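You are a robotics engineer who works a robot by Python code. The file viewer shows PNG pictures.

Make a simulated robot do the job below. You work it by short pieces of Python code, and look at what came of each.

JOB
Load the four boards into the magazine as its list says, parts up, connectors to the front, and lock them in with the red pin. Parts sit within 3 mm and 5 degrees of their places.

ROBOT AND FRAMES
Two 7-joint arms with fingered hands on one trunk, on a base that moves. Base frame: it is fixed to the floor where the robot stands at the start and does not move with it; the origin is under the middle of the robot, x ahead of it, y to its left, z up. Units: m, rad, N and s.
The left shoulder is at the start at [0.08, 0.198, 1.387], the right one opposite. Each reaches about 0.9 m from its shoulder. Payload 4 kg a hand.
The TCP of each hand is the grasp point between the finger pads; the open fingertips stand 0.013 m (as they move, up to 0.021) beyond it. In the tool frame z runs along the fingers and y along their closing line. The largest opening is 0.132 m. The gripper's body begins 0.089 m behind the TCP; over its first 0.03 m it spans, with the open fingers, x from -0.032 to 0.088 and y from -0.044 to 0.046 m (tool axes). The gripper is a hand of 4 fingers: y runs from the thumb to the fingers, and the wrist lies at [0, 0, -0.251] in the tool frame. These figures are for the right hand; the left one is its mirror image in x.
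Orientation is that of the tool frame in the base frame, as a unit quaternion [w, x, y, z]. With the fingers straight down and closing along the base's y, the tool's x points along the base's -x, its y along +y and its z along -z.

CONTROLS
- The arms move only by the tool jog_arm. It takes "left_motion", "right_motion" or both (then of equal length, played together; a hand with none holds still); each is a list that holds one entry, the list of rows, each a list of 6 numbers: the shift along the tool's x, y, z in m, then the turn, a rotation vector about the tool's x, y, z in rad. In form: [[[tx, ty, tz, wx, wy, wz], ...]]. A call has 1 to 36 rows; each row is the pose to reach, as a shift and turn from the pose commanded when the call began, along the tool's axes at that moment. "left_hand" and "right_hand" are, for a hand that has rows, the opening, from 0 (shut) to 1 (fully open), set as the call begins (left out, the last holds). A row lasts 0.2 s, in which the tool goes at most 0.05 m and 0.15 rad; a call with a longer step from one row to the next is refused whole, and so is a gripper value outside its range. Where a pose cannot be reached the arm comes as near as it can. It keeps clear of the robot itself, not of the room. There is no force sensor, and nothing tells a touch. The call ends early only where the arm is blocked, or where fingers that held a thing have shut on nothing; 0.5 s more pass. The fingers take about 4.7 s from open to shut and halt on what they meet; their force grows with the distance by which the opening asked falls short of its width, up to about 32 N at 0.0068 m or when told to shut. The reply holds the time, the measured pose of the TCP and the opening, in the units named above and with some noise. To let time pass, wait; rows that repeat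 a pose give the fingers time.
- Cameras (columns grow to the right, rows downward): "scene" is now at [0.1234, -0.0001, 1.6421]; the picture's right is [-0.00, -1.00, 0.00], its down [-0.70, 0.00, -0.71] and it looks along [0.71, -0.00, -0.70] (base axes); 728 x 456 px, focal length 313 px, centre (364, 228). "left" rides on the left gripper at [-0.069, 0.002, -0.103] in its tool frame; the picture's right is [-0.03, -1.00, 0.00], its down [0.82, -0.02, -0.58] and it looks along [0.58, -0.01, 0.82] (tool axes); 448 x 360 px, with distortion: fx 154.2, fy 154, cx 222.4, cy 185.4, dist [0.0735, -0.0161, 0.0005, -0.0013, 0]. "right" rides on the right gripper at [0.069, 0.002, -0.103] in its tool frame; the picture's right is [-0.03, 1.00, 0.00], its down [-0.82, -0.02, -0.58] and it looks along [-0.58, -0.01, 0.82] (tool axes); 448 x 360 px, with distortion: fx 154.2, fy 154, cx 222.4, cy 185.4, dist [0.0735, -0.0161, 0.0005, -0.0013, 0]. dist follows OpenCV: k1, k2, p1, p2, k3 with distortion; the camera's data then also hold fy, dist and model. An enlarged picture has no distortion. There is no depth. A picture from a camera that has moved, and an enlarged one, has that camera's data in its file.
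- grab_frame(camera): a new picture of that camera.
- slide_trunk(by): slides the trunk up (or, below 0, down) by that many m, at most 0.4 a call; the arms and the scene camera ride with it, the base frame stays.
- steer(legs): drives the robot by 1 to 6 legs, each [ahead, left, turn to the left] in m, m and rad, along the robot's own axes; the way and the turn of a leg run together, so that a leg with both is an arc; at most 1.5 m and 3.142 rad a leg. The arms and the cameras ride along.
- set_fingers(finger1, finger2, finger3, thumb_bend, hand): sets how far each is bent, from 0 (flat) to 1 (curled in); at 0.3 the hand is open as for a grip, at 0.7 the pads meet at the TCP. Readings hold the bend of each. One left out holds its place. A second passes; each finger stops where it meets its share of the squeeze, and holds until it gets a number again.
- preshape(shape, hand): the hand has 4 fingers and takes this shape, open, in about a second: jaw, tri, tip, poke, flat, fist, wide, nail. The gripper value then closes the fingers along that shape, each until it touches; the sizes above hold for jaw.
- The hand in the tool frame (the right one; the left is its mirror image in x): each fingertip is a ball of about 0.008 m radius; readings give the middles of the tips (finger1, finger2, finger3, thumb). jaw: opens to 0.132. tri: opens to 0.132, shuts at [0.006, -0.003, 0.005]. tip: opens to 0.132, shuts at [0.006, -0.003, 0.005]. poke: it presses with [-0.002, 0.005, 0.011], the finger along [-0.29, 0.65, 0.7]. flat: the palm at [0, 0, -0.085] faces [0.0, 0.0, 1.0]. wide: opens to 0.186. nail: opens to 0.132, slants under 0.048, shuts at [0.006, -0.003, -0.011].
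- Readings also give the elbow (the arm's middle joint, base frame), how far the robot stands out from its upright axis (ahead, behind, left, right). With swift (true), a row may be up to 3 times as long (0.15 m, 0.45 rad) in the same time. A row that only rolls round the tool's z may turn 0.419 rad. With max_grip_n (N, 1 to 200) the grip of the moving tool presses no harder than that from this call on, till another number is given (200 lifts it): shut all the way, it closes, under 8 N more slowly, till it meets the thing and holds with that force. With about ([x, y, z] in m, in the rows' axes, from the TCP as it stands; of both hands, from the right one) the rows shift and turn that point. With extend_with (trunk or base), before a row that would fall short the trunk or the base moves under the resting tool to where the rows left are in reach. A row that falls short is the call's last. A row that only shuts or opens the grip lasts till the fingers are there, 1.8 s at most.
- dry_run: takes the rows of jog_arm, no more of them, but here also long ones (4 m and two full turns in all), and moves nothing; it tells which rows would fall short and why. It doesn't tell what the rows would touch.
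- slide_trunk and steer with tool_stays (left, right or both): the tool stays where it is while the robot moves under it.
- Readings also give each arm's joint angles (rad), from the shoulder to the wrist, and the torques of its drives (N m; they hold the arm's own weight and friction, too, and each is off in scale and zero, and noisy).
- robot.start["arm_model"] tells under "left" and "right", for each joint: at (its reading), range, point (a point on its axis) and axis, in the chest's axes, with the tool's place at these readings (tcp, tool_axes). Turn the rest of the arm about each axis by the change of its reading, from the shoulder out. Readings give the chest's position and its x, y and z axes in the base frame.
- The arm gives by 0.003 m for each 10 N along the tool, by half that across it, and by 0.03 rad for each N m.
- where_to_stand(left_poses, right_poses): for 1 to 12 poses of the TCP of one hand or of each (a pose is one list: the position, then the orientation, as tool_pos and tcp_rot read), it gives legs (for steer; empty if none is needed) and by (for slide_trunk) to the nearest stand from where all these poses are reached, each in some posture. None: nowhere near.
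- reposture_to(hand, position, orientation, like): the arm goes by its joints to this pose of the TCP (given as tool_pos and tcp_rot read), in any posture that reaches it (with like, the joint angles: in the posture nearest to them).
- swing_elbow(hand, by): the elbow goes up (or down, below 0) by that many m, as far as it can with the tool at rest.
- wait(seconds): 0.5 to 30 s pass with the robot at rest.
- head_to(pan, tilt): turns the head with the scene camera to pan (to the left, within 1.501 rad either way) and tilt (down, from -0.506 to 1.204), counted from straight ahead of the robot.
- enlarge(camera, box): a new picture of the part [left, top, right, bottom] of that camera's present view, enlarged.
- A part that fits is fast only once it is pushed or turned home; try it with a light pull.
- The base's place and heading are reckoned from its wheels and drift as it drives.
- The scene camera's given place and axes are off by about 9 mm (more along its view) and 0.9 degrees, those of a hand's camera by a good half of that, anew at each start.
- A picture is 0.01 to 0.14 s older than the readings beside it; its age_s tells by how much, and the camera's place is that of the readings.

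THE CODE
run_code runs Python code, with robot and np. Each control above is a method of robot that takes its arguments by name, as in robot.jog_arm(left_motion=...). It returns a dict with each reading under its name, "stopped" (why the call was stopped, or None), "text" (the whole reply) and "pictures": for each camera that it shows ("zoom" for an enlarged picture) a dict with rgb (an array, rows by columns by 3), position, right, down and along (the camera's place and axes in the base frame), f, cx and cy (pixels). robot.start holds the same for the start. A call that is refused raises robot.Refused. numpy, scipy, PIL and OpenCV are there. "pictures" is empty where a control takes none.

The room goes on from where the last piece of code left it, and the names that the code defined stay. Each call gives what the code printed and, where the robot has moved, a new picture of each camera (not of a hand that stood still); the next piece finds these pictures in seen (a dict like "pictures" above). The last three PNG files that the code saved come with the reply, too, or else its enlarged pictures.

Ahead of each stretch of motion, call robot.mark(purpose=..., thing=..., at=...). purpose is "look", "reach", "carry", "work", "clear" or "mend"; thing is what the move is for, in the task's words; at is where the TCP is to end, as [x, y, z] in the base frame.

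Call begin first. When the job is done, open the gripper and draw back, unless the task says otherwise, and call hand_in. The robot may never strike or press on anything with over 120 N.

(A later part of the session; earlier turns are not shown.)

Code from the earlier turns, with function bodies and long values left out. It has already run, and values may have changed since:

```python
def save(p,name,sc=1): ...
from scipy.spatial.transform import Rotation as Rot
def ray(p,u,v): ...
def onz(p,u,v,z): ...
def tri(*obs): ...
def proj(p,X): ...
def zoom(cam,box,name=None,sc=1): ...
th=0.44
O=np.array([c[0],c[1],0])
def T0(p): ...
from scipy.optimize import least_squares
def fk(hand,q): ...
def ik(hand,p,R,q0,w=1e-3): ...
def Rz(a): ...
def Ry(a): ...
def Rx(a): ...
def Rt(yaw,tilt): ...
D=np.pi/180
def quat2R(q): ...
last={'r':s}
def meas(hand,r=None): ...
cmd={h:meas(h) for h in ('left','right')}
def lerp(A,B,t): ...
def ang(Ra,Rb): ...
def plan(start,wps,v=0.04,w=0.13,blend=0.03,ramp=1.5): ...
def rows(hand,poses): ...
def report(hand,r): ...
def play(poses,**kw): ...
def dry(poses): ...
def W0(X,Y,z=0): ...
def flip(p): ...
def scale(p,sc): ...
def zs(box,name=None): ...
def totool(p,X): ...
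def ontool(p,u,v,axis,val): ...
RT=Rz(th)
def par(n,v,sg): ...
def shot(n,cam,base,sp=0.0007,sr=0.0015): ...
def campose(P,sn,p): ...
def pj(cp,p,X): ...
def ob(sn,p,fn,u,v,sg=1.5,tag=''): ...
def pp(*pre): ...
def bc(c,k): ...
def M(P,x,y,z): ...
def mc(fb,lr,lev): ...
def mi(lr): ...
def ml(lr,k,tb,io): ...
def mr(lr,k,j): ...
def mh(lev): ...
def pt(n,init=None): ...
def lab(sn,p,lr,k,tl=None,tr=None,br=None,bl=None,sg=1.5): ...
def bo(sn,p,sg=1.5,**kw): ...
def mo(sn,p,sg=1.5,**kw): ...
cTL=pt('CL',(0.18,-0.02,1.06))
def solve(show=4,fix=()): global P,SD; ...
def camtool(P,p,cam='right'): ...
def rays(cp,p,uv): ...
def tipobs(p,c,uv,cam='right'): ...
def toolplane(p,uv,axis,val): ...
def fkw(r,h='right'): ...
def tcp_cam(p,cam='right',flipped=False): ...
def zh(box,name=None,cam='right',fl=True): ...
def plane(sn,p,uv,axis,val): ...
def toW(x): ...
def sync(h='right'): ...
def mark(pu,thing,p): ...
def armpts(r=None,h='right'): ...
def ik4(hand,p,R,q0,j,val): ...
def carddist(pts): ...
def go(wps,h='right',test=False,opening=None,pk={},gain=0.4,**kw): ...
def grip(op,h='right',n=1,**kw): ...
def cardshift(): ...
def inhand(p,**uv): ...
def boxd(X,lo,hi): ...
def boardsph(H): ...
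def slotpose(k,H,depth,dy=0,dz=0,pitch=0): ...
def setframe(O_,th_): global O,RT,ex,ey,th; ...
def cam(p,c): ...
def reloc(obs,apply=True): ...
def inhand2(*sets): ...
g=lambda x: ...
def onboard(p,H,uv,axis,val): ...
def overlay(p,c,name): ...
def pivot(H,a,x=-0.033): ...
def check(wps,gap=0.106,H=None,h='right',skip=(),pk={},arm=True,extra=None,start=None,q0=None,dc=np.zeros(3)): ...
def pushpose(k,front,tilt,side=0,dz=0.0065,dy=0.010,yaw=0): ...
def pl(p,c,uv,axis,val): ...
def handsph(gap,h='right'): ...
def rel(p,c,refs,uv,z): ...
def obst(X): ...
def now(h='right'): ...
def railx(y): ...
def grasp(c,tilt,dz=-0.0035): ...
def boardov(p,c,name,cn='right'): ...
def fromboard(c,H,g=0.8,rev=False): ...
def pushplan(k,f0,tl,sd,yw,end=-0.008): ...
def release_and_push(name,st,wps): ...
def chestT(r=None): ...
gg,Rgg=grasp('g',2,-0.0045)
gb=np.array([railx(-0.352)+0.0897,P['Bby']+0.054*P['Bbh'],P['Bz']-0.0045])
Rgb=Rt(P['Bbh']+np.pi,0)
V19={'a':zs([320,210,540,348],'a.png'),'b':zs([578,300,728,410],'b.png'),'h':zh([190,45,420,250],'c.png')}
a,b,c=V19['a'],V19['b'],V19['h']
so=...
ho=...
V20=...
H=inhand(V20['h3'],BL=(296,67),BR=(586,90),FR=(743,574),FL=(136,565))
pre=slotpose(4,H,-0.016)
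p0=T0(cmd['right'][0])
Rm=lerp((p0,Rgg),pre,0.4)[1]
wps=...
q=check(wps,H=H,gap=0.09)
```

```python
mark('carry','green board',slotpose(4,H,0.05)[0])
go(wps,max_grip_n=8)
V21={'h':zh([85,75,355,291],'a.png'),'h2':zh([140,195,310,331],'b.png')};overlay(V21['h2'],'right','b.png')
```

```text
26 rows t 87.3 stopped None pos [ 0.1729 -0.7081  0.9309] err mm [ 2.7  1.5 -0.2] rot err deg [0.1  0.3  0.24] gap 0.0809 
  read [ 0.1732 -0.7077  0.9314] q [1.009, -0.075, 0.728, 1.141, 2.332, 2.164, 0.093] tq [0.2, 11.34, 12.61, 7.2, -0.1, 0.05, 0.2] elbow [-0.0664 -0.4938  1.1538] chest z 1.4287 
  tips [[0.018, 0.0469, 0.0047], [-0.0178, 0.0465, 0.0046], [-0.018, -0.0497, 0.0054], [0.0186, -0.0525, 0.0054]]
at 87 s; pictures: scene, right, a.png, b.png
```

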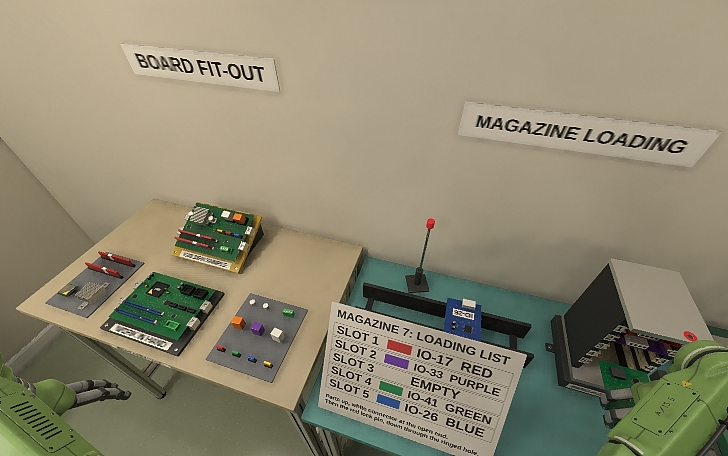

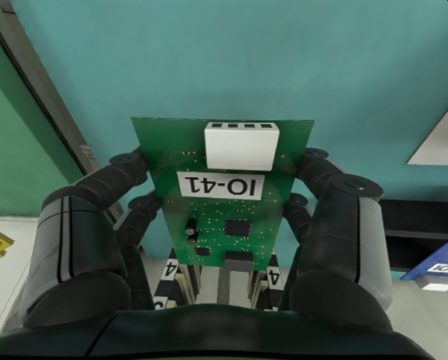

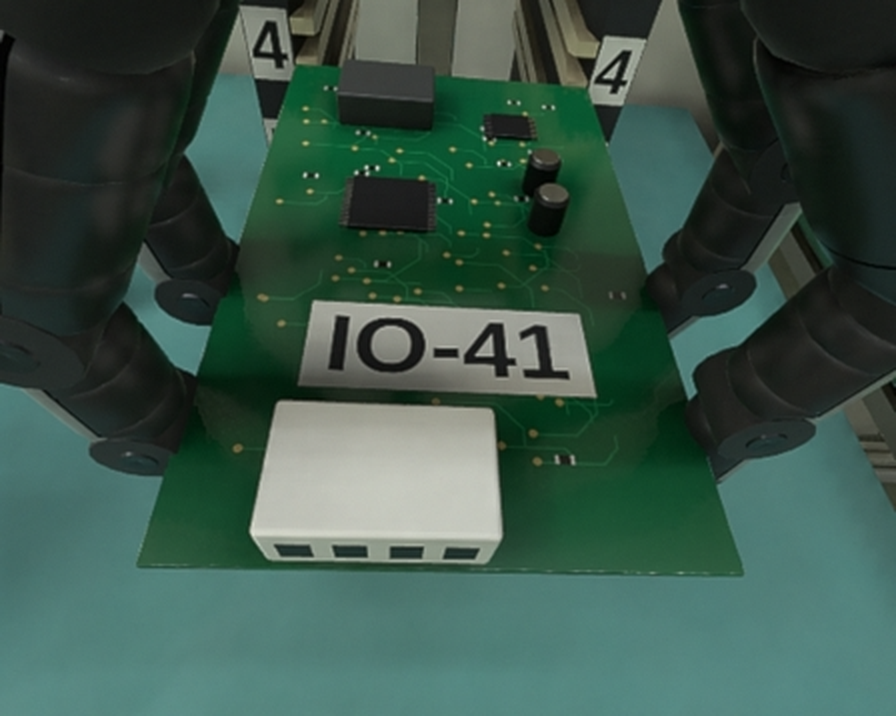

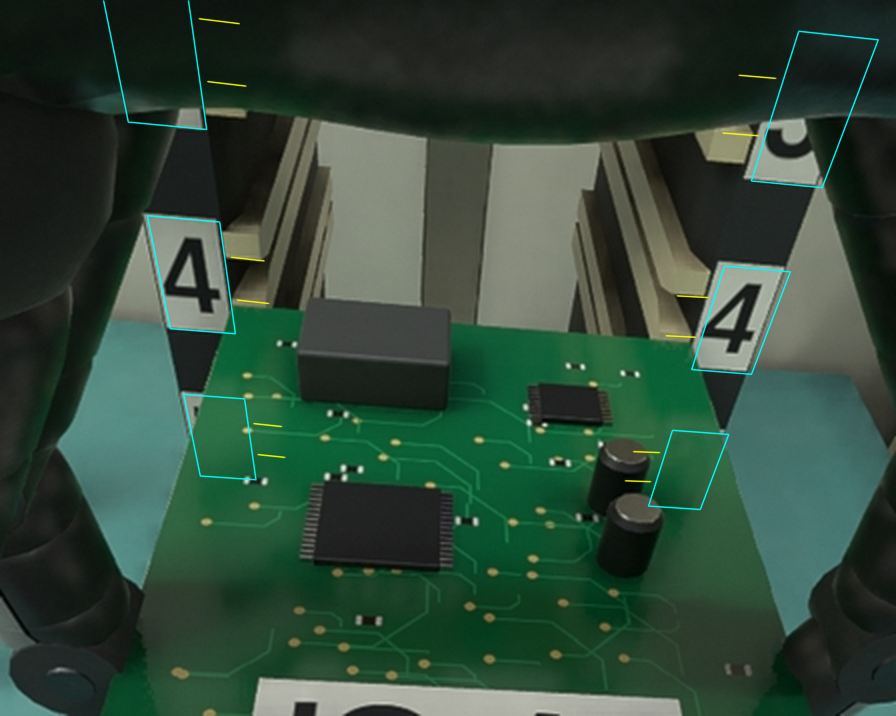

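```python
def fromlabels(p,obs,g=0.9):
    cp=cam(p,'right')
    f=lambda x:np.r_[np.concatenate([pj((cp[0]+x,cp[1]),p,ml(*k)(P))-uv for k,uv in obs]),x/0.002]
    r=least_squares(f,np.zeros(3),x_scale=0.001);t=T0(p['tcp'][0])+r.x;print('label shift mm',(r.x*1000).round(1),'res',r.fun[:-3].round(1),'tcp',t,'cmd',T0(cmd['right'][0]))
    cmd['right']=(cmd['right'][0]+g*(W0(*t)-cmd['right'][0]),lerp(cmd['right'],toW(now()),0.5)[1])
H=inhand2((V21['h2'],dict(BL=(235,306),BR=(695,344))),(V21['h'],dict(FR=(744,573),FL=(136,565))))
fromlabels(V21['h2'],[(('L',4,'t','o'),(143,212)),(('L',4,'t','i'),(216,218)),(('L',4,'b','o'),(166,327)),(('R',4,'t','i'),(719,262)),(('R',4,'t','o'),(784,269)),(('R',4,'b','o'),(745,372)),(('R',3,'b','i'),(746,177))])
a=slotpose(4,H,-0.003,dz=-0.0002);b=slotpose(4,H,0.028,dz=-0.0002);c=slotpose(4,pivot(H,8*D,-0.035),0.054,dz=-0.0002)
wps=[a+(0.008,),b+(0.011,),c+(0.009,)];pk=dict(blend=0.003,w=0.06)
q=check(wps,gap=0.09,pk=pk)
mark('carry','green board',c[0])
go(wps,pk=pk,max_grip_n=6)
V22={'h':zh([85,75,355,291],'a.png')}
for tl,sd,yw in((28,-4,0),(30,-6,-4)):
    st,pw=pushplan(4,-0.106,tl,sd,yw,end=-0.007);check([st]+pw,gap=0.003,start=(st[0]+[0.001,0,0],st[1]))
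```

```text
in hand [-0.0351  0.0004 -0.0102] [ 4.39  0.25 -1.26] res [-0.   0.2 -1.3 -0.6  0.5  1.8  0.5 -1.4] 
 world [ 0.2077 -0.7063  0.9408] [-0.   -0.01 -0.03]
   BL [-13.5  50.9 -39.4]
   BR [-13.6 -49.1 -39.4]
   FR [-173.6  -49.   -39.4]
   FL [-173.5   51.   -39.4]
   lBL [-117.6   31.5  -39.4]
   lBR [-116.9  -29.4  -39.4]
   lFR [-139.3  -29.   -39.4]
   lFL [-139.5   31.1  -39.4]
label shift mm [-1.  -1.  -0.1] res [-0.   0.4 -0.9  0.7  0.3 -1.6 -0.2  0.8  0.5 -0.4  1.3 -1.  -0.8  0.7] tcp [ 0.1717 -0.7093  0.9304] cmd [ 0.1713 -0.709   0.931 ]
clearances {'hand-b2': (0.0079, 9), 'hand-top': (0.0159, 9), 'hand-b1': (0.0106, 9)} of 9 
  q end [0.96 0.07 0.6  1.1  2.52 1.97 0.27] min [ 0.95 -0.07  0.6   1.04  2.33  1.97  0.1 ] max [1.01 0.07 0.72 1.13 2.52 2.16 0.27] ikerr 0.0
9 rows t 89.6 stopped None pos [ 0.2417 -0.7096  0.9302] err mm [ 0.1 -0.2 -0.3] rot err deg [-0.09  0.05  0.28] gap 0.0821 
  read [ 0.2414 -0.7091  0.9303] q [0.962, 0.073, 0.6, 1.105, 2.519, 1.972, 0.262] tq [0.03, 14.2, 13.57, 7.63, 0.31, -0.05, 0.25] elbow [-0.0411 -0.5062  1.1492] chest z 1.4289 
  tips [[0.018, 0.0469, 0.0047], [-0.0186, 0.0468, 0.0054], [-0.0174, -0.0504, 0.0055], [0.0186, -0.0525, 0.0054]]
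clearances {'hand-wallL': (0.0145, 13), 'hand-top': (0.0215, 13), 'hand-b1': (0.0182, 13), 'hand-b2': (0.0247, 13)} of 13 
  q end [1.02 0.19 0.03 1.66 2.86 1.75 0.33] min [ 1.02 -0.28  0.03  1.4   2.67  1.75  0.12] max [1.14 0.19 0.68 1.69 2.86 1.97 0.33] ikerr 0.0
clearances {'hand-wallL': (0.0133, 13), 'hand-b1': (0.0228, 13), 'hand-top': (0.0268, 13), 'hand-b2': (0.0289, 13)} of 13 
  q end [ 1.    0.25 -0.21  1.84  2.86  1.66  0.44] min [ 1.   -0.28 -0.21  1.46  2.67  1.66  0.12] max [1.14 0.25 0.68 1.87 2.86 1.97 0.44] ikerr 0.0009
at 90 s; pictures: scene, right, a.png
```

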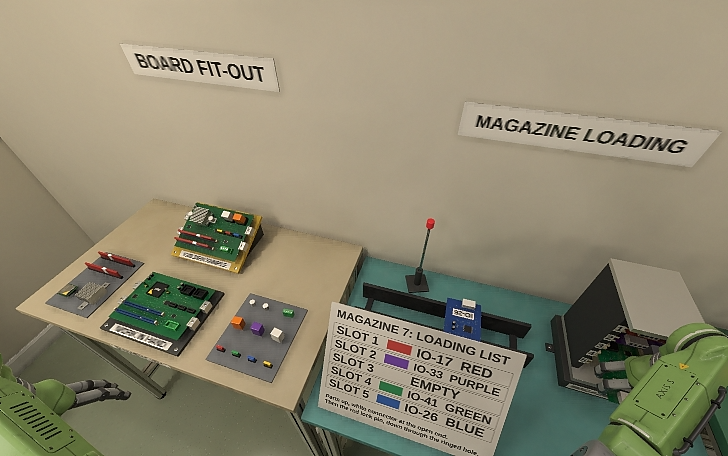

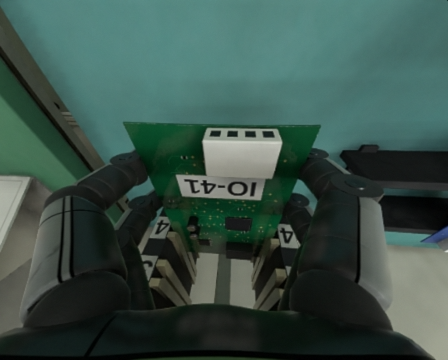

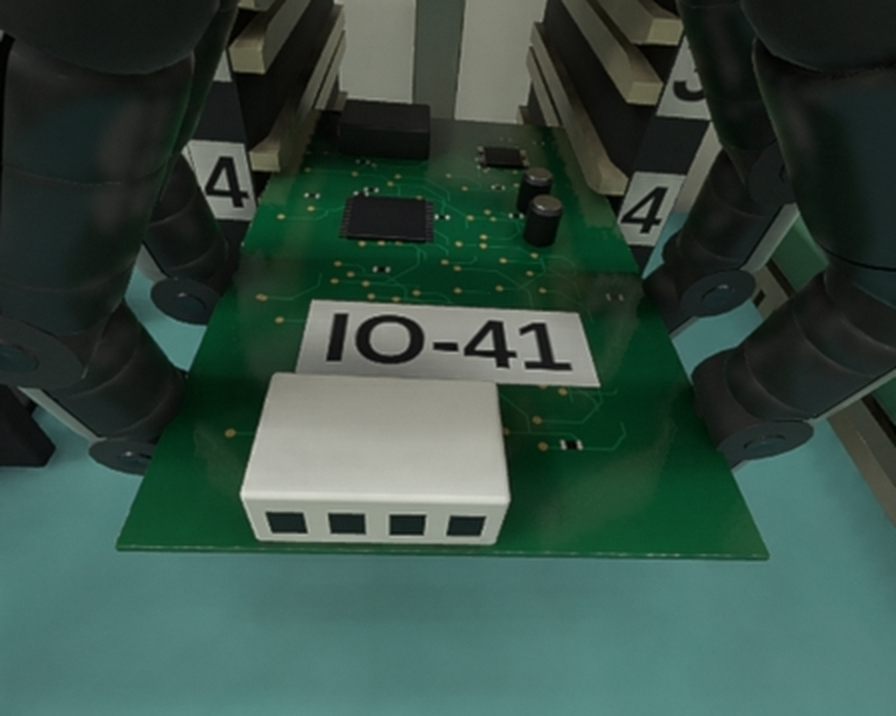

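```python
Hs=inhand2((V22['h'],dict(FR=(769,556),FL=(115,547),lBL=(311,300),lBR=(577,312),lFR=(600,387))))
def pushplan(k,f0,tl,sd,yw,end=-0.007,t0=14,s0=-6):
    st=pushpose(k,f0-0.016,t0,s0,dz=0.0035,dy=0.011)
    return st,[pushpose(k,f0,t0+2,s0-1,dz=0.0035,dy=0.011)+(0.008,),pushpose(k,-0.07,t0+2+(tl-t0-2)*0.45,(sd+s0)/2,dz=0.0065,dy=0.011,yaw=yw/2)+(0.014,),pushpose(k,-0.025,tl,sd,dz=0.0075,dy=0.011,yaw=yw)+(0.013,0.008),pushpose(k,end,tl,sd,dz=0.0075,dy=0.011,yaw=yw)+(0.005,)]
st,pw=pushplan(4,-0.107,27,-13,-4);q=check([st]+pw,gap=0.003,start=(st[0]+[0.001,0,0],st[1]))
if q[4]<2.84 and go([st]+pw,test=True):
    release_and_push('green board',st,pw)
```

```text
in hand [-0.035   0.0013 -0.0073] [ 5.67  8.31 -0.16] res [ 0.4  0.   0.4 -0.1 -0.8 -0.4  0.9  0.5 -1.1 -0.1] 
 world [ 0.2754 -0.7071  0.9422] [1.04 0.11 1.13]
   BL [ 53.2  51.8 -37.2]
   BR [ 55.2 -48.2 -39. ]
   FR [-104.8  -51.3  -38.7]
   FL [-106.8   48.6  -36.9]
   lBL [-50.5  30.3 -37.3]
   lBR [-48.5 -30.6 -38.5]
   lFR [-71.  -30.6 -38.4]
   lFL [-72.4  29.5 -37.3]
clearances {'hand-wallL': (0.0122, 13), 'hand-b1': (0.0168, 13), 'hand-top': (0.022, 13), 'hand-b2': (0.0239, 13)} of 13 
  q end [ 0.93 -0.14  0.53  1.42  2.77  1.53  0.53] min [ 0.93 -0.28  0.53  1.42  2.6   1.53  0.14] max [ 1.1  -0.14  0.69  1.48  2.77  1.98  0.53] ikerr 0.0
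15 rows: every row is in reach

grip t 91.1 None gap 0.1143 [[0.0174, 0.0644, 0.0049], [-0.0182, 0.0664, 0.0058], [-0.0174, -0.0661, 0.0054], [0.0189, -0.0649, 0.0045]] [ 0.2422 -0.7086  0.9303]
5 rows t 92.8 stopped None pos [ 0.1532 -0.7061  0.9393] err mm [1.5 1.3 1.2] rot err deg [-0.09 -0.34  0.  ] gap 0.1144 
  read [ 0.154  -0.7059  0.9393] q [1.114, -0.241, 0.721, 1.379, 2.531, 2.042, 0.089] tq [0.43, 9.21, 11.35, 6.87, 0.02, -0.01, 0.16] elbow [-0.1074 -0.466   1.1334] chest z 1.4282 
  tips [[0.0174, 0.0644, 0.0049], [-0.0182, 0.0664, 0.0058], [-0.0178, -0.0656, 0.0053], [0.0189, -0.0649, 0.0045]]
12 rows t 95.7 stopped None pos [ 0.1525 -0.6952  0.9432] err mm [-0.2  1.  -0.9] rot err deg [0.41 0.18 0.03] gap 0.0363 
  read [ 0.1525 -0.6954  0.9438] q [1.115, -0.297, 0.719, 1.456, 2.583, 2.005, 0.115] tq [0.55, 8.19, 11.44, 6.92, 0.04, 0.06, 0.17] elbow [-0.1196 -0.4584  1.1321] chest z 1.4282 
  tips [[0.0182, 0.0239, 0.0059], [-0.0184, 0.0229, 0.0051], [-0.0179, -0.0248, 0.005], [0.0201, -0.027, 0.0055]]
at 97 s; pictures: scene, right, a.png
```

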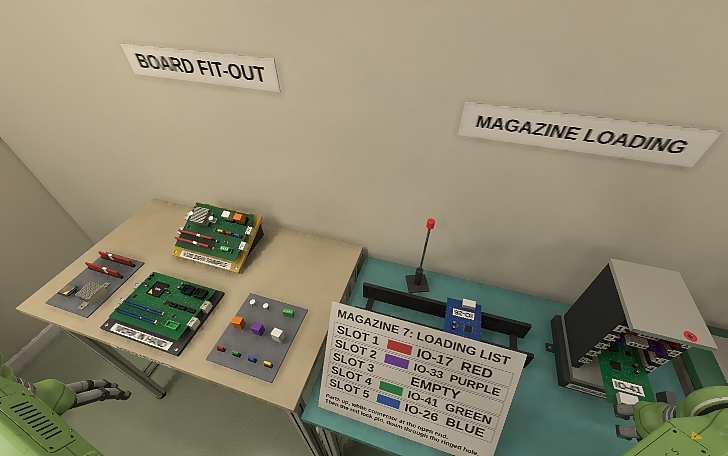

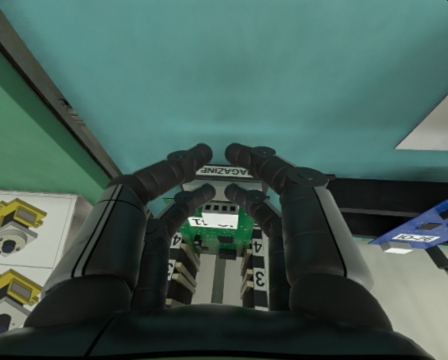

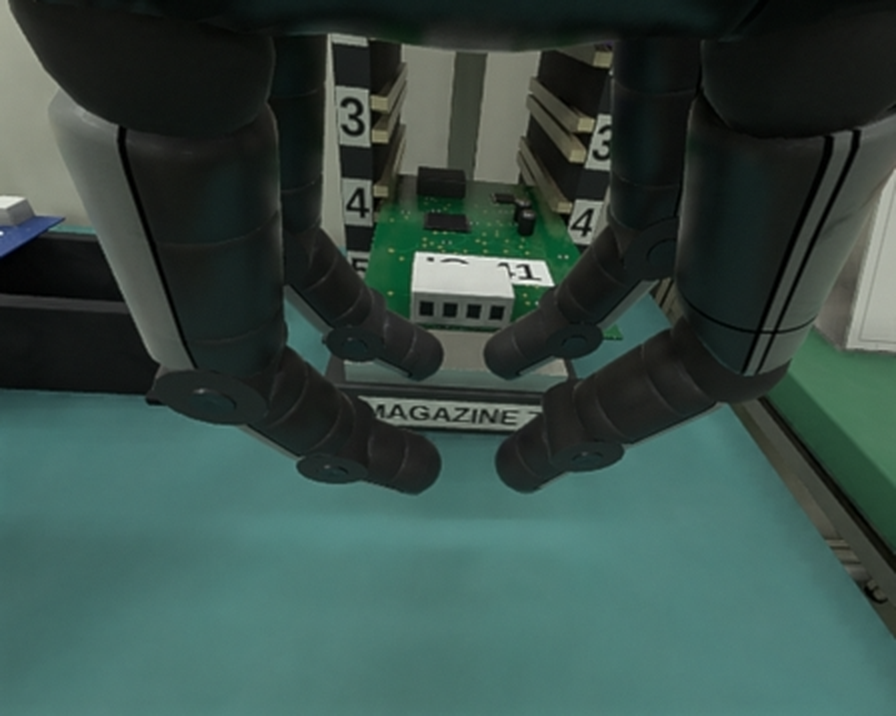

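```python
mark('work','green board',pw[-1][0])
go(pw,gain=0.2)
V23={'h':zh([150,140,300,260],'a.png'),'s':zs([565,320,686,396],'b.png')}
p=V23['s'];print(pj(cam(p,'scene'),p,np.array([M(P,-0.0085,0.05,-0.0405),ml('L',4,'b','i')(P),M(P,-0.0085,0.05,0.0395),ml('L',2,'b','i')(P)])))
```

```text
13 rows t 99.8 stopped None pos [ 0.2657 -0.6955  0.9436] err mm [-2.9  0.4 -0.1] rot err deg [ 0.06  0.06 -0.04] gap 0.0034 
  read [ 0.265  -0.6953  0.943 ] q [0.939, -0.145, 0.543, 1.419, 2.768, 1.539, 0.515] tq [-0.49, 11.19, 12.27, 7.59, 0.43, -0.67, 0.21] elbow [-0.0948 -0.4609  1.1189] chest z 1.428 
  tips [[0.0181, 0.0093, 0.005], [-0.018, 0.0083, 0.0053], [-0.0177, -0.0091, 0.0049], [0.019, -0.0094, 0.0056]]
[[296.942  337.6865]
 [249.8115 323.5401]
 [464.7404 199.0899]
 [410.7067 186.4618]]
at 100 s; pictures: scene, right, a.png, b.png
```

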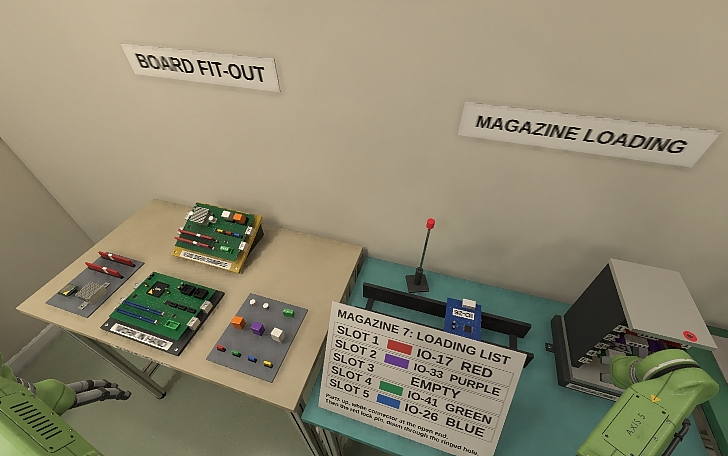

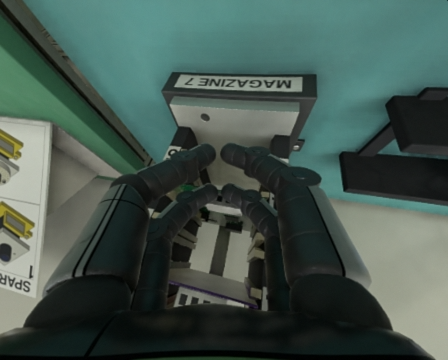

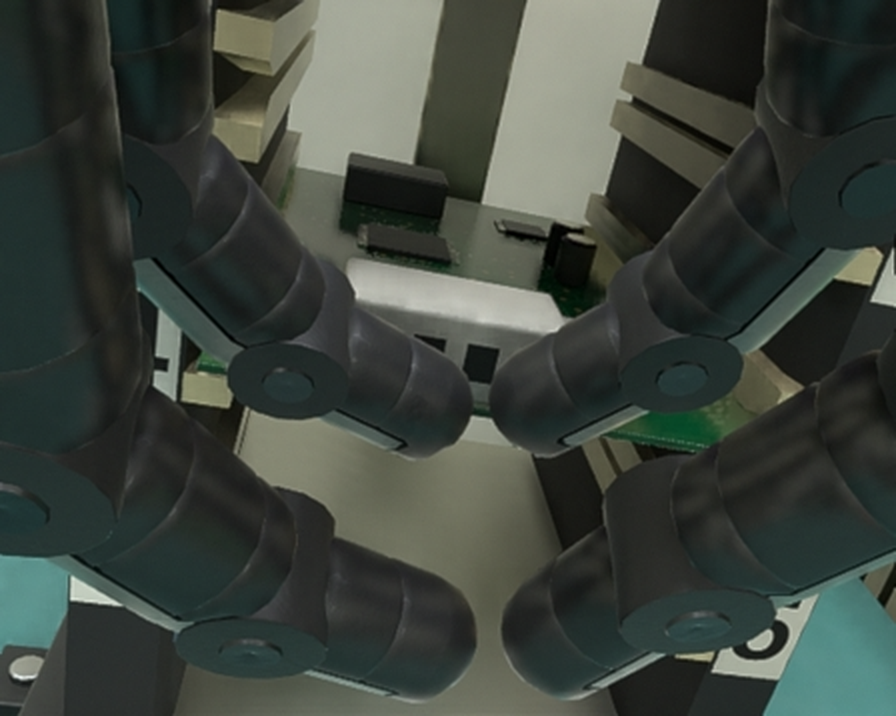

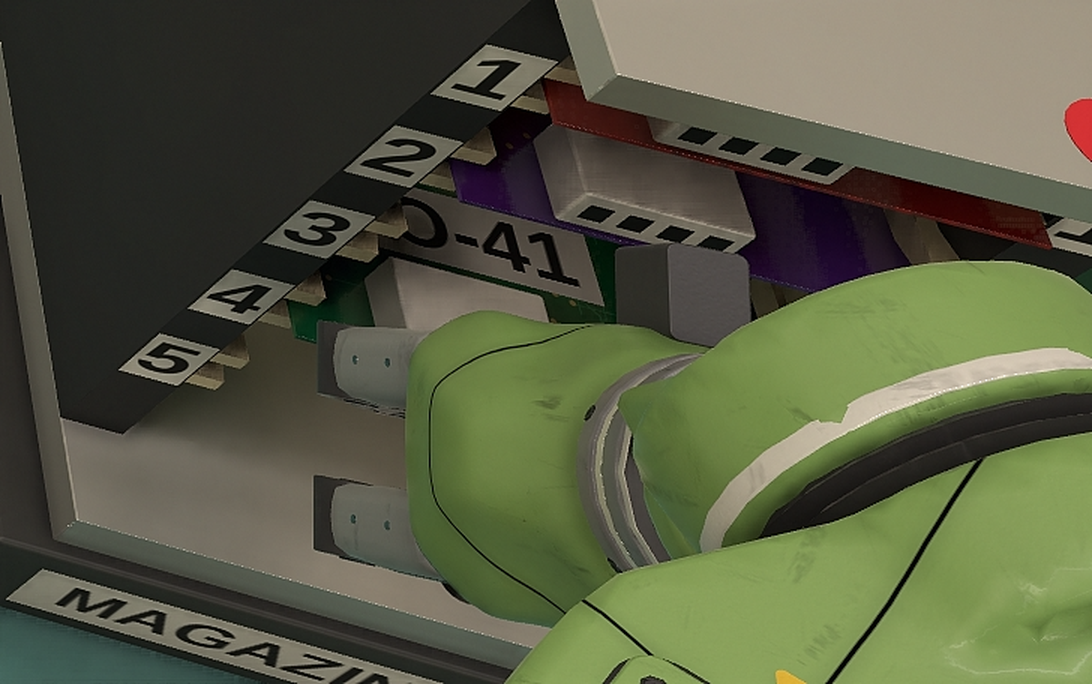

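```python
LOADED=[1,2,4]
p0=T0(cmd['right'][0]);R0=RT.T@cmd['right'][1]
wps=[(p0+[-0.045,0.003,0.008],R0,0.025,0.02),((0.21,-0.59,1.0),Rx(-3*D)@Rt(0,14*D),None,0.03),((0.26,-0.535,1.025),Rt(8*D,6*D),None,0.03),((0.32,-0.47,1.02),Rt(35*D,0),None,0.03),((0.36,-0.40,0.985),Rt(110*D,0),None,0.02),((gb[0],gb[1],0.935),Rgb,None,0.012),((gb[0],gb[1],0.905),Rgb,0.018)]
pk=dict(w=0.145)
check(wps+[(gb,Rgb)],gap=0.112,skip=('rack',),pk=pk)
check(wps[1:],gap=0.112,skip=('rack',),pk=pk,start=wps[0][:2])
go(wps,test=True,pk=pk)
```

```text
clearances {'hand-top': (0.0239, 1), 'hand-wallL': (0.0054, 1), 'hand-wallR': (0.014, 1), 'hand-b1': (0.02, 1), 'hand-b2': (0.0269, 1), 'hand-b4': (0.016, 1)} of 31 
  q end [ 0.19  0.63  0.34  0.35  2.68  1.57 -1.93] min [ 0.19 -0.34  0.34  0.35  2.2   1.54 -2.03] max [0.97 0.63 0.99 1.56 2.77 2.48 0.51] ikerr 0.0
clearances {'hand-top': (0.0297, 5)} of 29 
  q end [ 0.19  0.51  0.55  0.39  2.61  1.74 -2.  ] min [ 0.19 -0.34  0.55  0.39  2.2   1.66 -2.03] max [0.98 0.51 1.   1.56 2.74 2.48 0.43] ikerr 0.0
30 rows: right hand would fall short: row 28, 29, 30 (row 28: joint 7 at its end (1 is at the shoulder); short by 0.005 m and 1.257 rad; another posture of the arm reaches the last pose; with extend_with the robot looks for a place from which the rows are in reach)
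at 100 s; pictures: scene
```

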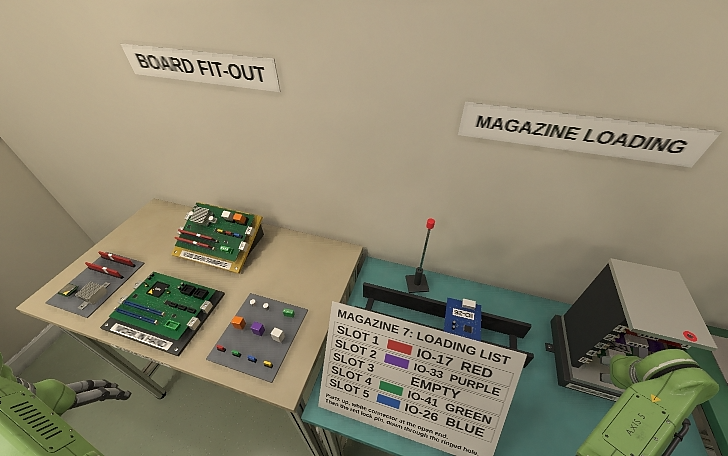

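```python
def rows(hand,poses):
    p0,R0=cmd[hand];out=[];pv=np.zeros(3)
    for p,R in poses:
        v=Rot.from_matrix(R0.T@R).as_rotvec();n=np.linalg.norm(v)
        if n>1:
            v2=v*(1-2*np.pi/n)
            if np.linalg.norm(v2-pv)<np.linalg.norm(v-pv):v=v2
        pv=v;out.append([float(x) for x in np.r_[R0.T@(p-p0),v]])
    return [out]
if go(wps+[(gb,Rgb)],test=True,pk=pk):
    mark('reach','blue board',gb)
    go(wps,pk=pk,opening=0.85);print(carddist(armpts()))
    V24={'h':zh([115,80,335,257])};boardov(V24['h'],'b','a.png')
    V24['mag']=zs([560,305,728,410],'b.png')
```

```text
31 rows: every row is in reach

30 rows t 106.9 stopped None pos [ 0.3835 -0.3518  0.9046] err mm [ 1.2 -0.7 -0.4] rot err deg [-0.09 -0.34 -0.13] gap 0.1106 
  read [ 0.3833 -0.3518  0.9051] q [0.195, 0.49, 0.541, 0.424, 2.604, 1.744, -2.004] tq [0.57, 16.98, 12.87, 6.12, 0.01, 0.11, 0.16] elbow [ 0.0829 -0.3885  1.2288] chest z 1.4323 
  tips [[0.0177, 0.0629, 0.0055], [-0.0182, 0.0635, 0.0052], [-0.0181, -0.0638, 0.0052], [0.019, -0.0647, 0.0045]]
[0.118 0.117 0.204]
[[710.9 500.6]
 [240.8 511.7]
 [318.5  55.6]
 [598.3  52.5]]
at 107 s; pictures: scene, right, a.png, b.png
```

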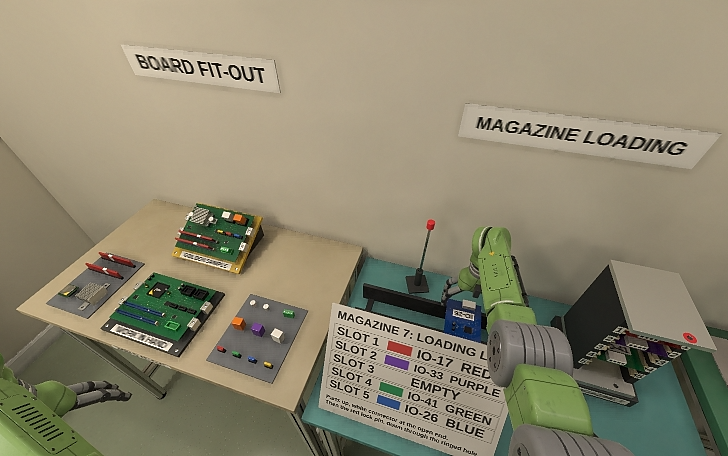

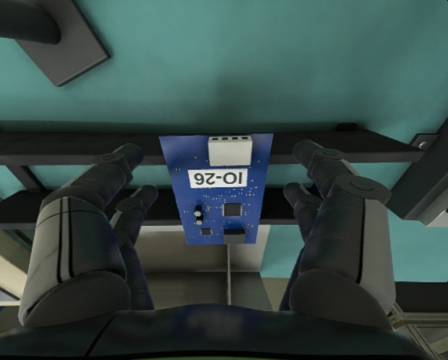

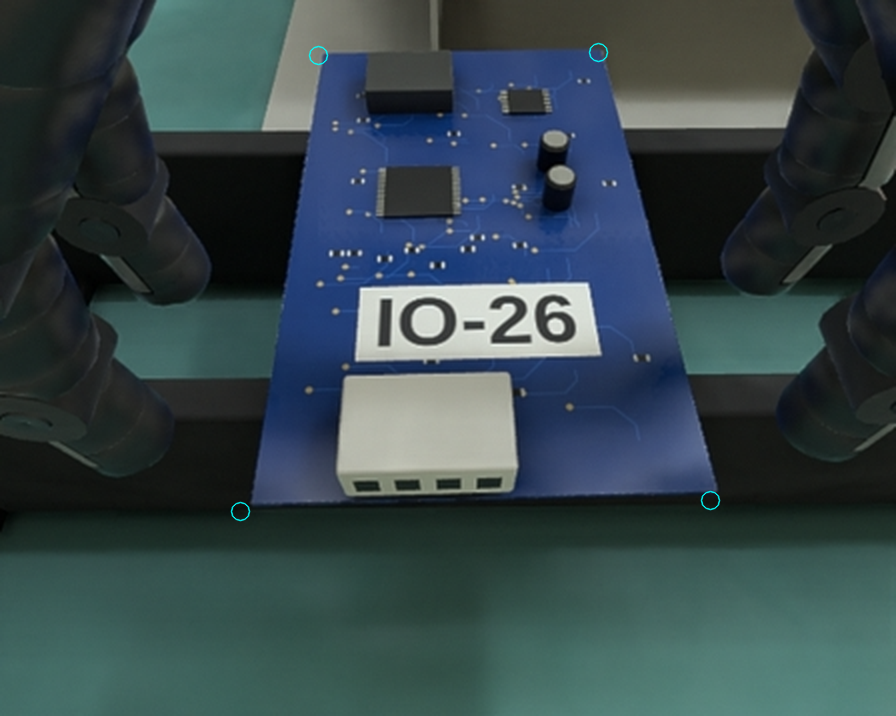

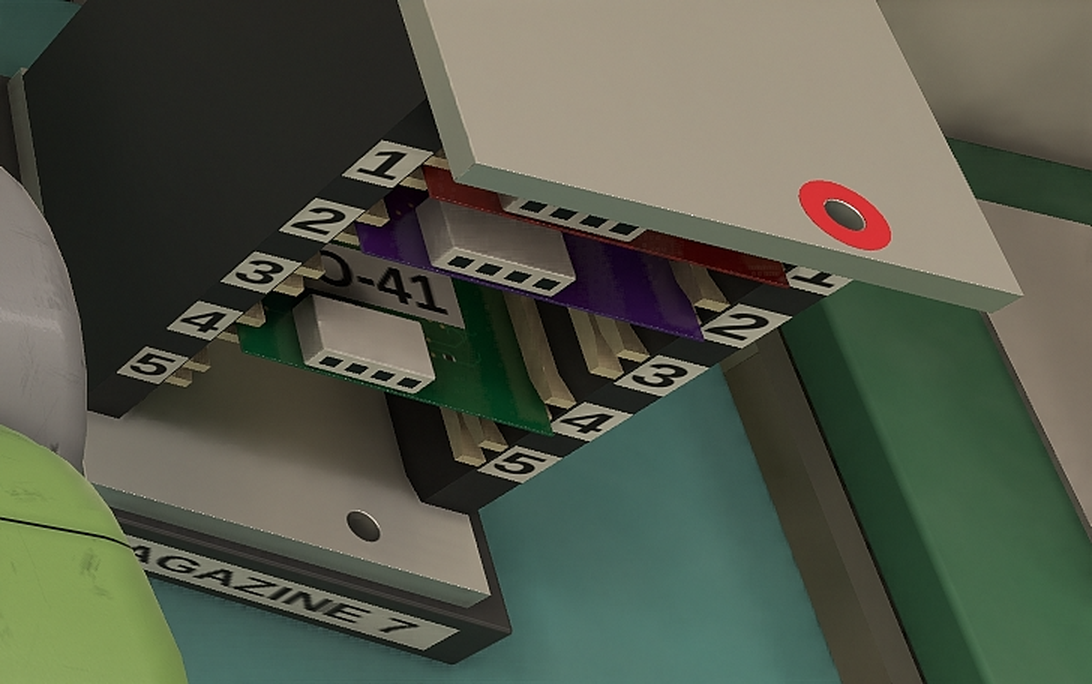

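```python
H=inhand(V24['h'],BL=(323,53),BR=(602,49),FR=(718,491),FL=(250,502))
x=onboard(V24['h'],H,[(220,379),(215,419),(740,374),(750,411)],2,-0.0016);print(x)
fromboard('b',H,rev=True)
xr=x[:,0].mean()+0.0013;gb2=np.array([P['Bbx']-xr,P['Bby']-xr*P['Bbh'],P['Bz']-0.005]);print(gb,gb2)
if abs(gb2[0]-gb[0])<0.003:
    gb=gb2
    go([((gb[0],gb[1],0.886),Rgb,0.013),(gb,Rgb,0.010)],pk=dict(blend=0.005));print(carddist(armpts()))
    V24['h2']=zh([85,85,355,301],'a.png')
    if not last['r']['stopped'] and np.abs(now()[0]-gb).max()<0.004:
        grip(0,max_grip_n=8)
    V24['h3']=zh([85,85,355,301],'b.png')
```

```text
in hand [-0.0577 -0.0023  0.0343] [-0.1  -0.04  0.13] res [ 0.5 -0.3 -0.2  0.1 -0.1 -0.3 -0.1  0.4] 
 world [ 0.3261 -0.3506  0.8697] [   0.39    0.15 -178.71]
[[-0.0495  0.0626 -0.0016]
 [-0.06    0.0618 -0.0016]
 [-0.0513 -0.0635 -0.0016]
 [-0.061  -0.0631 -0.0016]]
tcp from board [ 0.3858 -0.3535  0.9038] cmd [ 0.3828 -0.3514  0.9048] [-0.02  0.3  -0.  ]
[ 0.3823 -0.3511  0.865 ] [ 0.3822 -0.3511  0.8645]
6 rows t 108.5 stopped None pos [ 0.3819 -0.3502  0.8661] err mm [-0.3  0.9  1.6] rot err deg [-0.1  -0.06 -0.11] gap 0.1106 
  read [ 0.3815 -0.3505  0.8664] q [0.194, 0.586, 0.367, 0.386, 2.669, 1.592, -1.937] tq [0.79, 16.97, 13.26, 6.67, 0.07, 0.08, 0.16] elbow [ 0.0923 -0.3867  1.2231] chest z 1.4323 
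  tips [[0.0177, 0.0629, 0.0055], [-0.0182, 0.0635, 0.0052], [-0.0181, -0.0638, 0.0052], [0.019, -0.0647, 0.0045]]
[0.103 0.1   0.202]
grip t 110.4 None gap 0.083 [[0.0184, 0.0477, 0.0052], [-0.018, 0.048, 0.0048], [-0.0193, -0.0489, 0.0063], [0.0188, -0.0524, 0.0056]] [ 0.3822 -0.3502  0.8661]
at 110 s; pictures: scene, right, a.png, b.png
```

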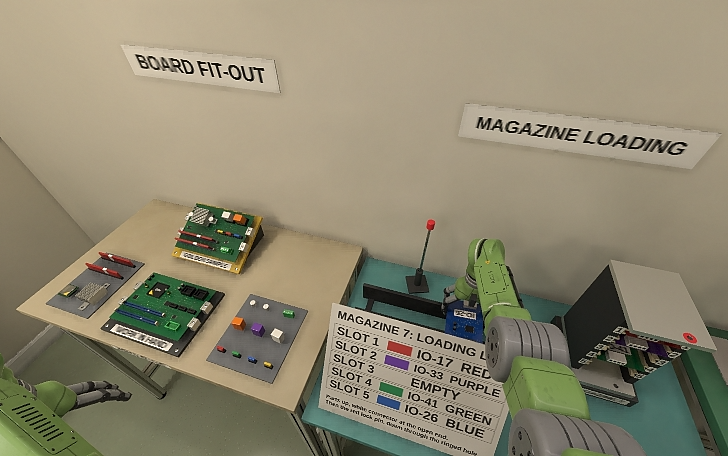

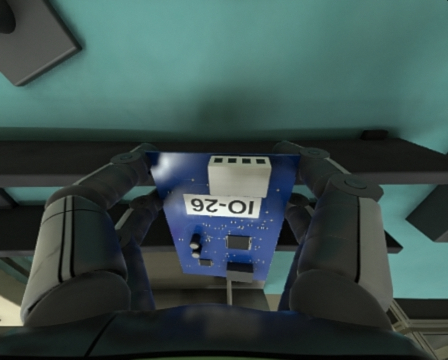

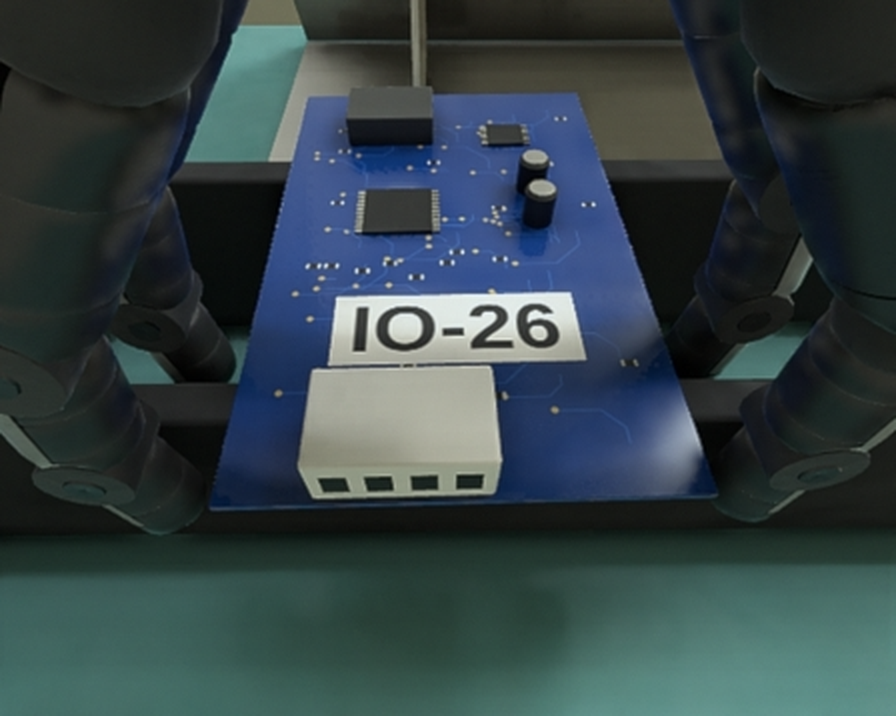

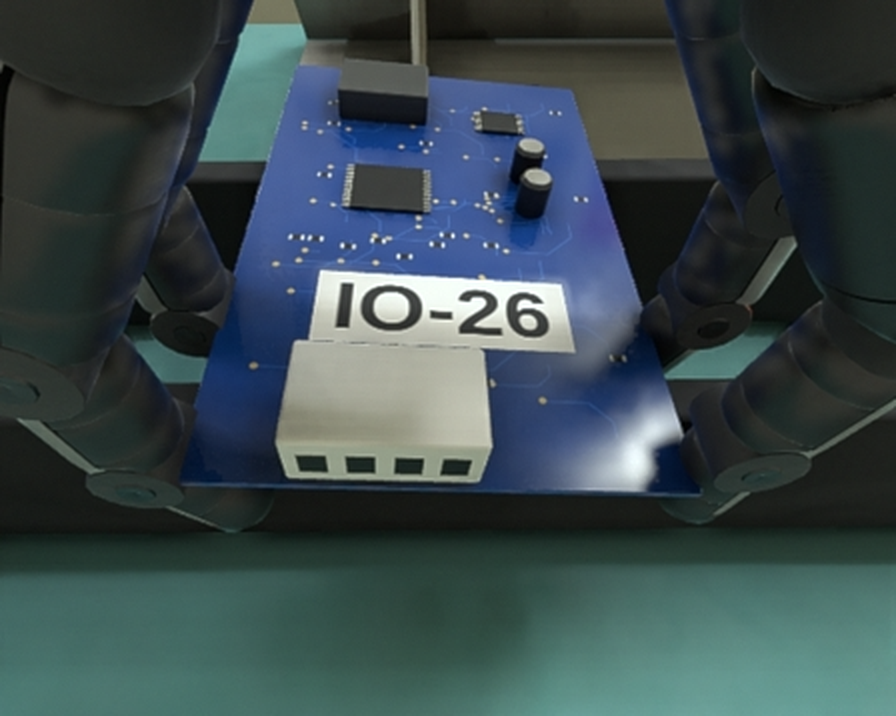

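```python
H=inhand(V24['h3'],BL=(299,66),BR=(569,89),FR=(701,491),FL=(180,483))
p0=T0(cmd['right'][0]);R0=RT.T@cmd['right'][1]
mark('carry','blue board',slotpose(5,H,0.065)[0])
go([((p0[0],p0[1],0.90),R0,0.014)])
V25={'h':zh([85,85,355,301],'b.png')}
```

```text
in hand [-0.0564  0.0015 -0.0089] [ 4.96 -0.57  0.01] res [-1.5  0.3  1.4  0.3 -0.1 -0.   0.2 -0.3] 
 world [ 0.3262 -0.3525  0.8747] [  -0.59   -7.81 -178.7 ]
4 rows t 111.7 stopped None pos [ 0.3804 -0.3502  0.9013] err mm [-1.7  0.6  1.3] rot err deg [-0.03 -0.08 -0.08] gap 0.0826 
  read [ 0.3801 -0.3497  0.9002] q [0.194, 0.476, 0.541, 0.436, 2.604, 1.744, -2.002] tq [0.31, 16.67, 13.39, 6.89, -0.07, 0.19, 0.15] elbow [ 0.0806 -0.3883  1.2229] chest z 1.4323 
  tips [[0.0184, 0.0477, 0.0052], [-0.018, 0.048, 0.0048], [-0.0193, -0.0489, 0.0063], [0.0188, -0.0524, 0.0056]]
at 112 s; pictures: scene, right, b.png
```

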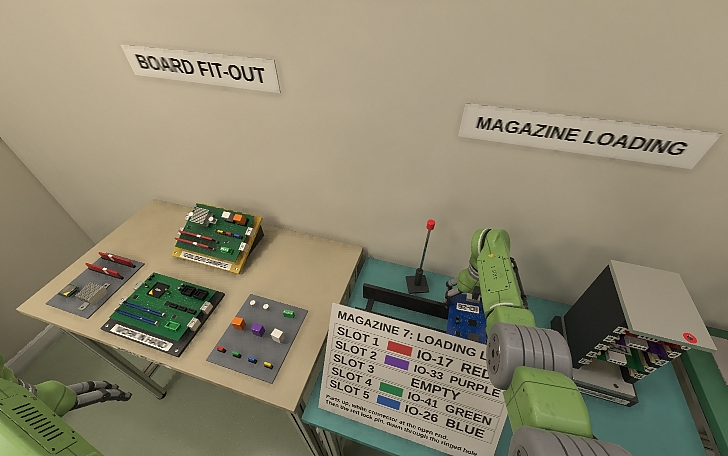

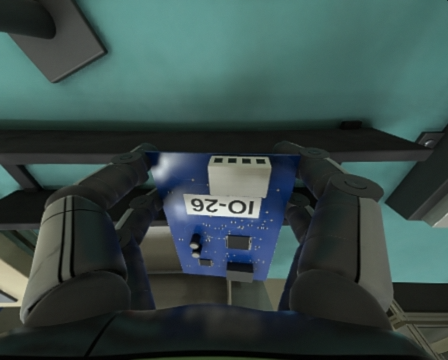

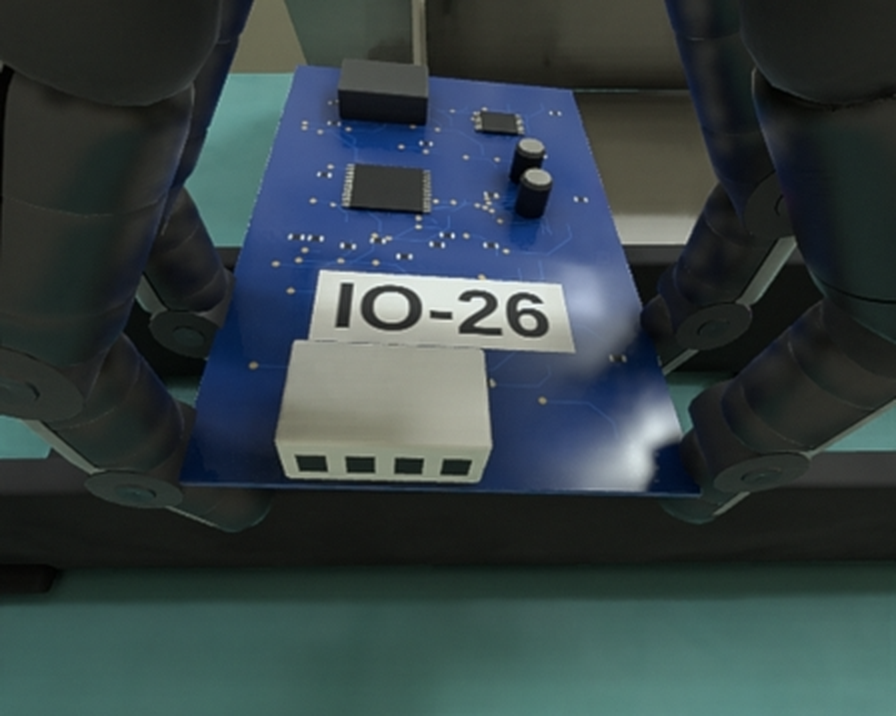

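```python
H=inhand(V25['h'],BL=(297,65),BR=(571,89),FR=(701,491),FL=(180,483))
pre=slotpose(5,H,-0.016);print(pre)
Rm=Rx(-2*D)@Rt(0,1*D)
wps=[((0.375,-0.365,0.945),Rt(160*D,0),0.025,0.02),((0.35,-0.42,0.985),Rt(80*D,0),None,0.02),((0.30,-0.50,1.005),Rt(12*D,0),None,0.02),((0.24,-0.548,1.0),Rm,0.034,0.02),((0.138,-0.565,0.975),Rm,0.032,0.025),((0.136,-0.67,0.91),pre[1],0.034,0.03),(pre[0],pre[1],0.02)]
pk=dict(w=0.14)
q=check(wps,H=H,gap=0.09,pk=pk)
for pv,dd in((0,0.045),(0,0.055),(5,0.06)): check([slotpose(5,pivot(H,pv*D,-0.056),dd)],start=pre,gap=0.09,q0=q)
print(len(plan(cmd['right'],[toW(x) for x in wps],**pk)))
```

```text
in hand [-0.0563  0.0014 -0.0091] [ 5.09 -0.66  0.04] res [ 0.3  0.1 -0.5 -0.3  0.1  0.3  0.  -0.2] 
 world [ 0.3244 -0.353   0.9111] [  -0.79   -7.99 -178.69]
(array([ 0.1489, -0.7095,  0.8926]), array([[-0.9999, -0.0001, -0.0116],
       [ 0.0009,  0.9961, -0.0887],
       [ 0.0115, -0.0887, -0.996 ]]))
clearances {'hand-rack': (0.005, 1), 'board-rack': (0.0221, 1), 'board-wallL': (0.0164, 34), 'board-b4': (0.0192, 30), 'board-wallR': (0.0163, 34)} of 34 
  q end [ 1.04 -0.1   0.64  1.15  2.4   2.02  0.17] min [ 0.2  -0.47  0.54  0.44  2.13  1.76 -1.96] max [1.04 0.49 0.96 1.46 2.6  2.5  0.26] ikerr 0.0
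clearances {'hand-top': (0.0115, 4), 'arm-top': (0.0216, 4), 'hand-b2': (0.0241, 4)} of 4 
  q end [0.95 0.11 0.55 0.99 2.42 1.96 0.29] min [ 0.95 -0.07  0.55  0.99  2.4   1.96  0.19] max [1.03 0.11 0.63 1.13 2.42 2.01 0.29] ikerr 0.0
clearances {'hand-top': (0.0027, 4), 'hand-b2': (0.0147, 4), 'arm-top': (0.013, 4)} of 4 
  q end [0.94 0.15 0.53 0.97 2.43 1.95 0.31] min [ 0.94 -0.07  0.53  0.97  2.4   1.95  0.19] max [1.02 0.15 0.63 1.13 2.43 2.01 0.31] ikerr 0.0
clearances {'hand-top': (0.016, 4), 'hand-b2': (0.0181, 4), 'hand-foot': (0.0291, 4), 'arm-top': (0.0267, 4)} of 4 
  q end [0.96 0.1  0.53 1.03 2.52 1.88 0.34] min [ 0.96 -0.07  0.53  1.03  2.41  1.88  0.19] max [1.03 0.1  0.63 1.14 2.52 2.   0.34] ikerr 0.0
34
at 112 s; pictures: none, as the robot has not moved
```

```python
if go(wps,test=True,pk=pk):
    go(wps,pk=pk)
    V26={'h':zh([85,85,355,301],'a.png'),'h2':zh([140,195,310,331],'b.png')};overlay(V26['h2'],'right','b.png')
```

```text
34 rows: every row is in reach

34 rows t 119.4 stopped None pos [ 0.1491 -0.7094  0.893 ] err mm [0.2 0.1 0.4] rot err deg [-0.13  0.23  0.02] gap 0.0825 
  read [ 0.1496 -0.7087  0.8925] q [1.031, -0.084, 0.607, 1.185, 2.381, 2.037, 0.166] tq [0.26, 10.35, 12.16, 7.39, -0.18, 0.06, 0.2] elbow [-0.0806 -0.486   1.1354] chest z 1.4321 
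  tips [[0.0184, 0.0477, 0.0052], [-0.018, 0.048, 0.0048], [-0.0193, -0.0489, 0.0063], [0.0188, -0.0524, 0.0056]]
at 119 s; pictures: scene, right, a.png, b.png
```

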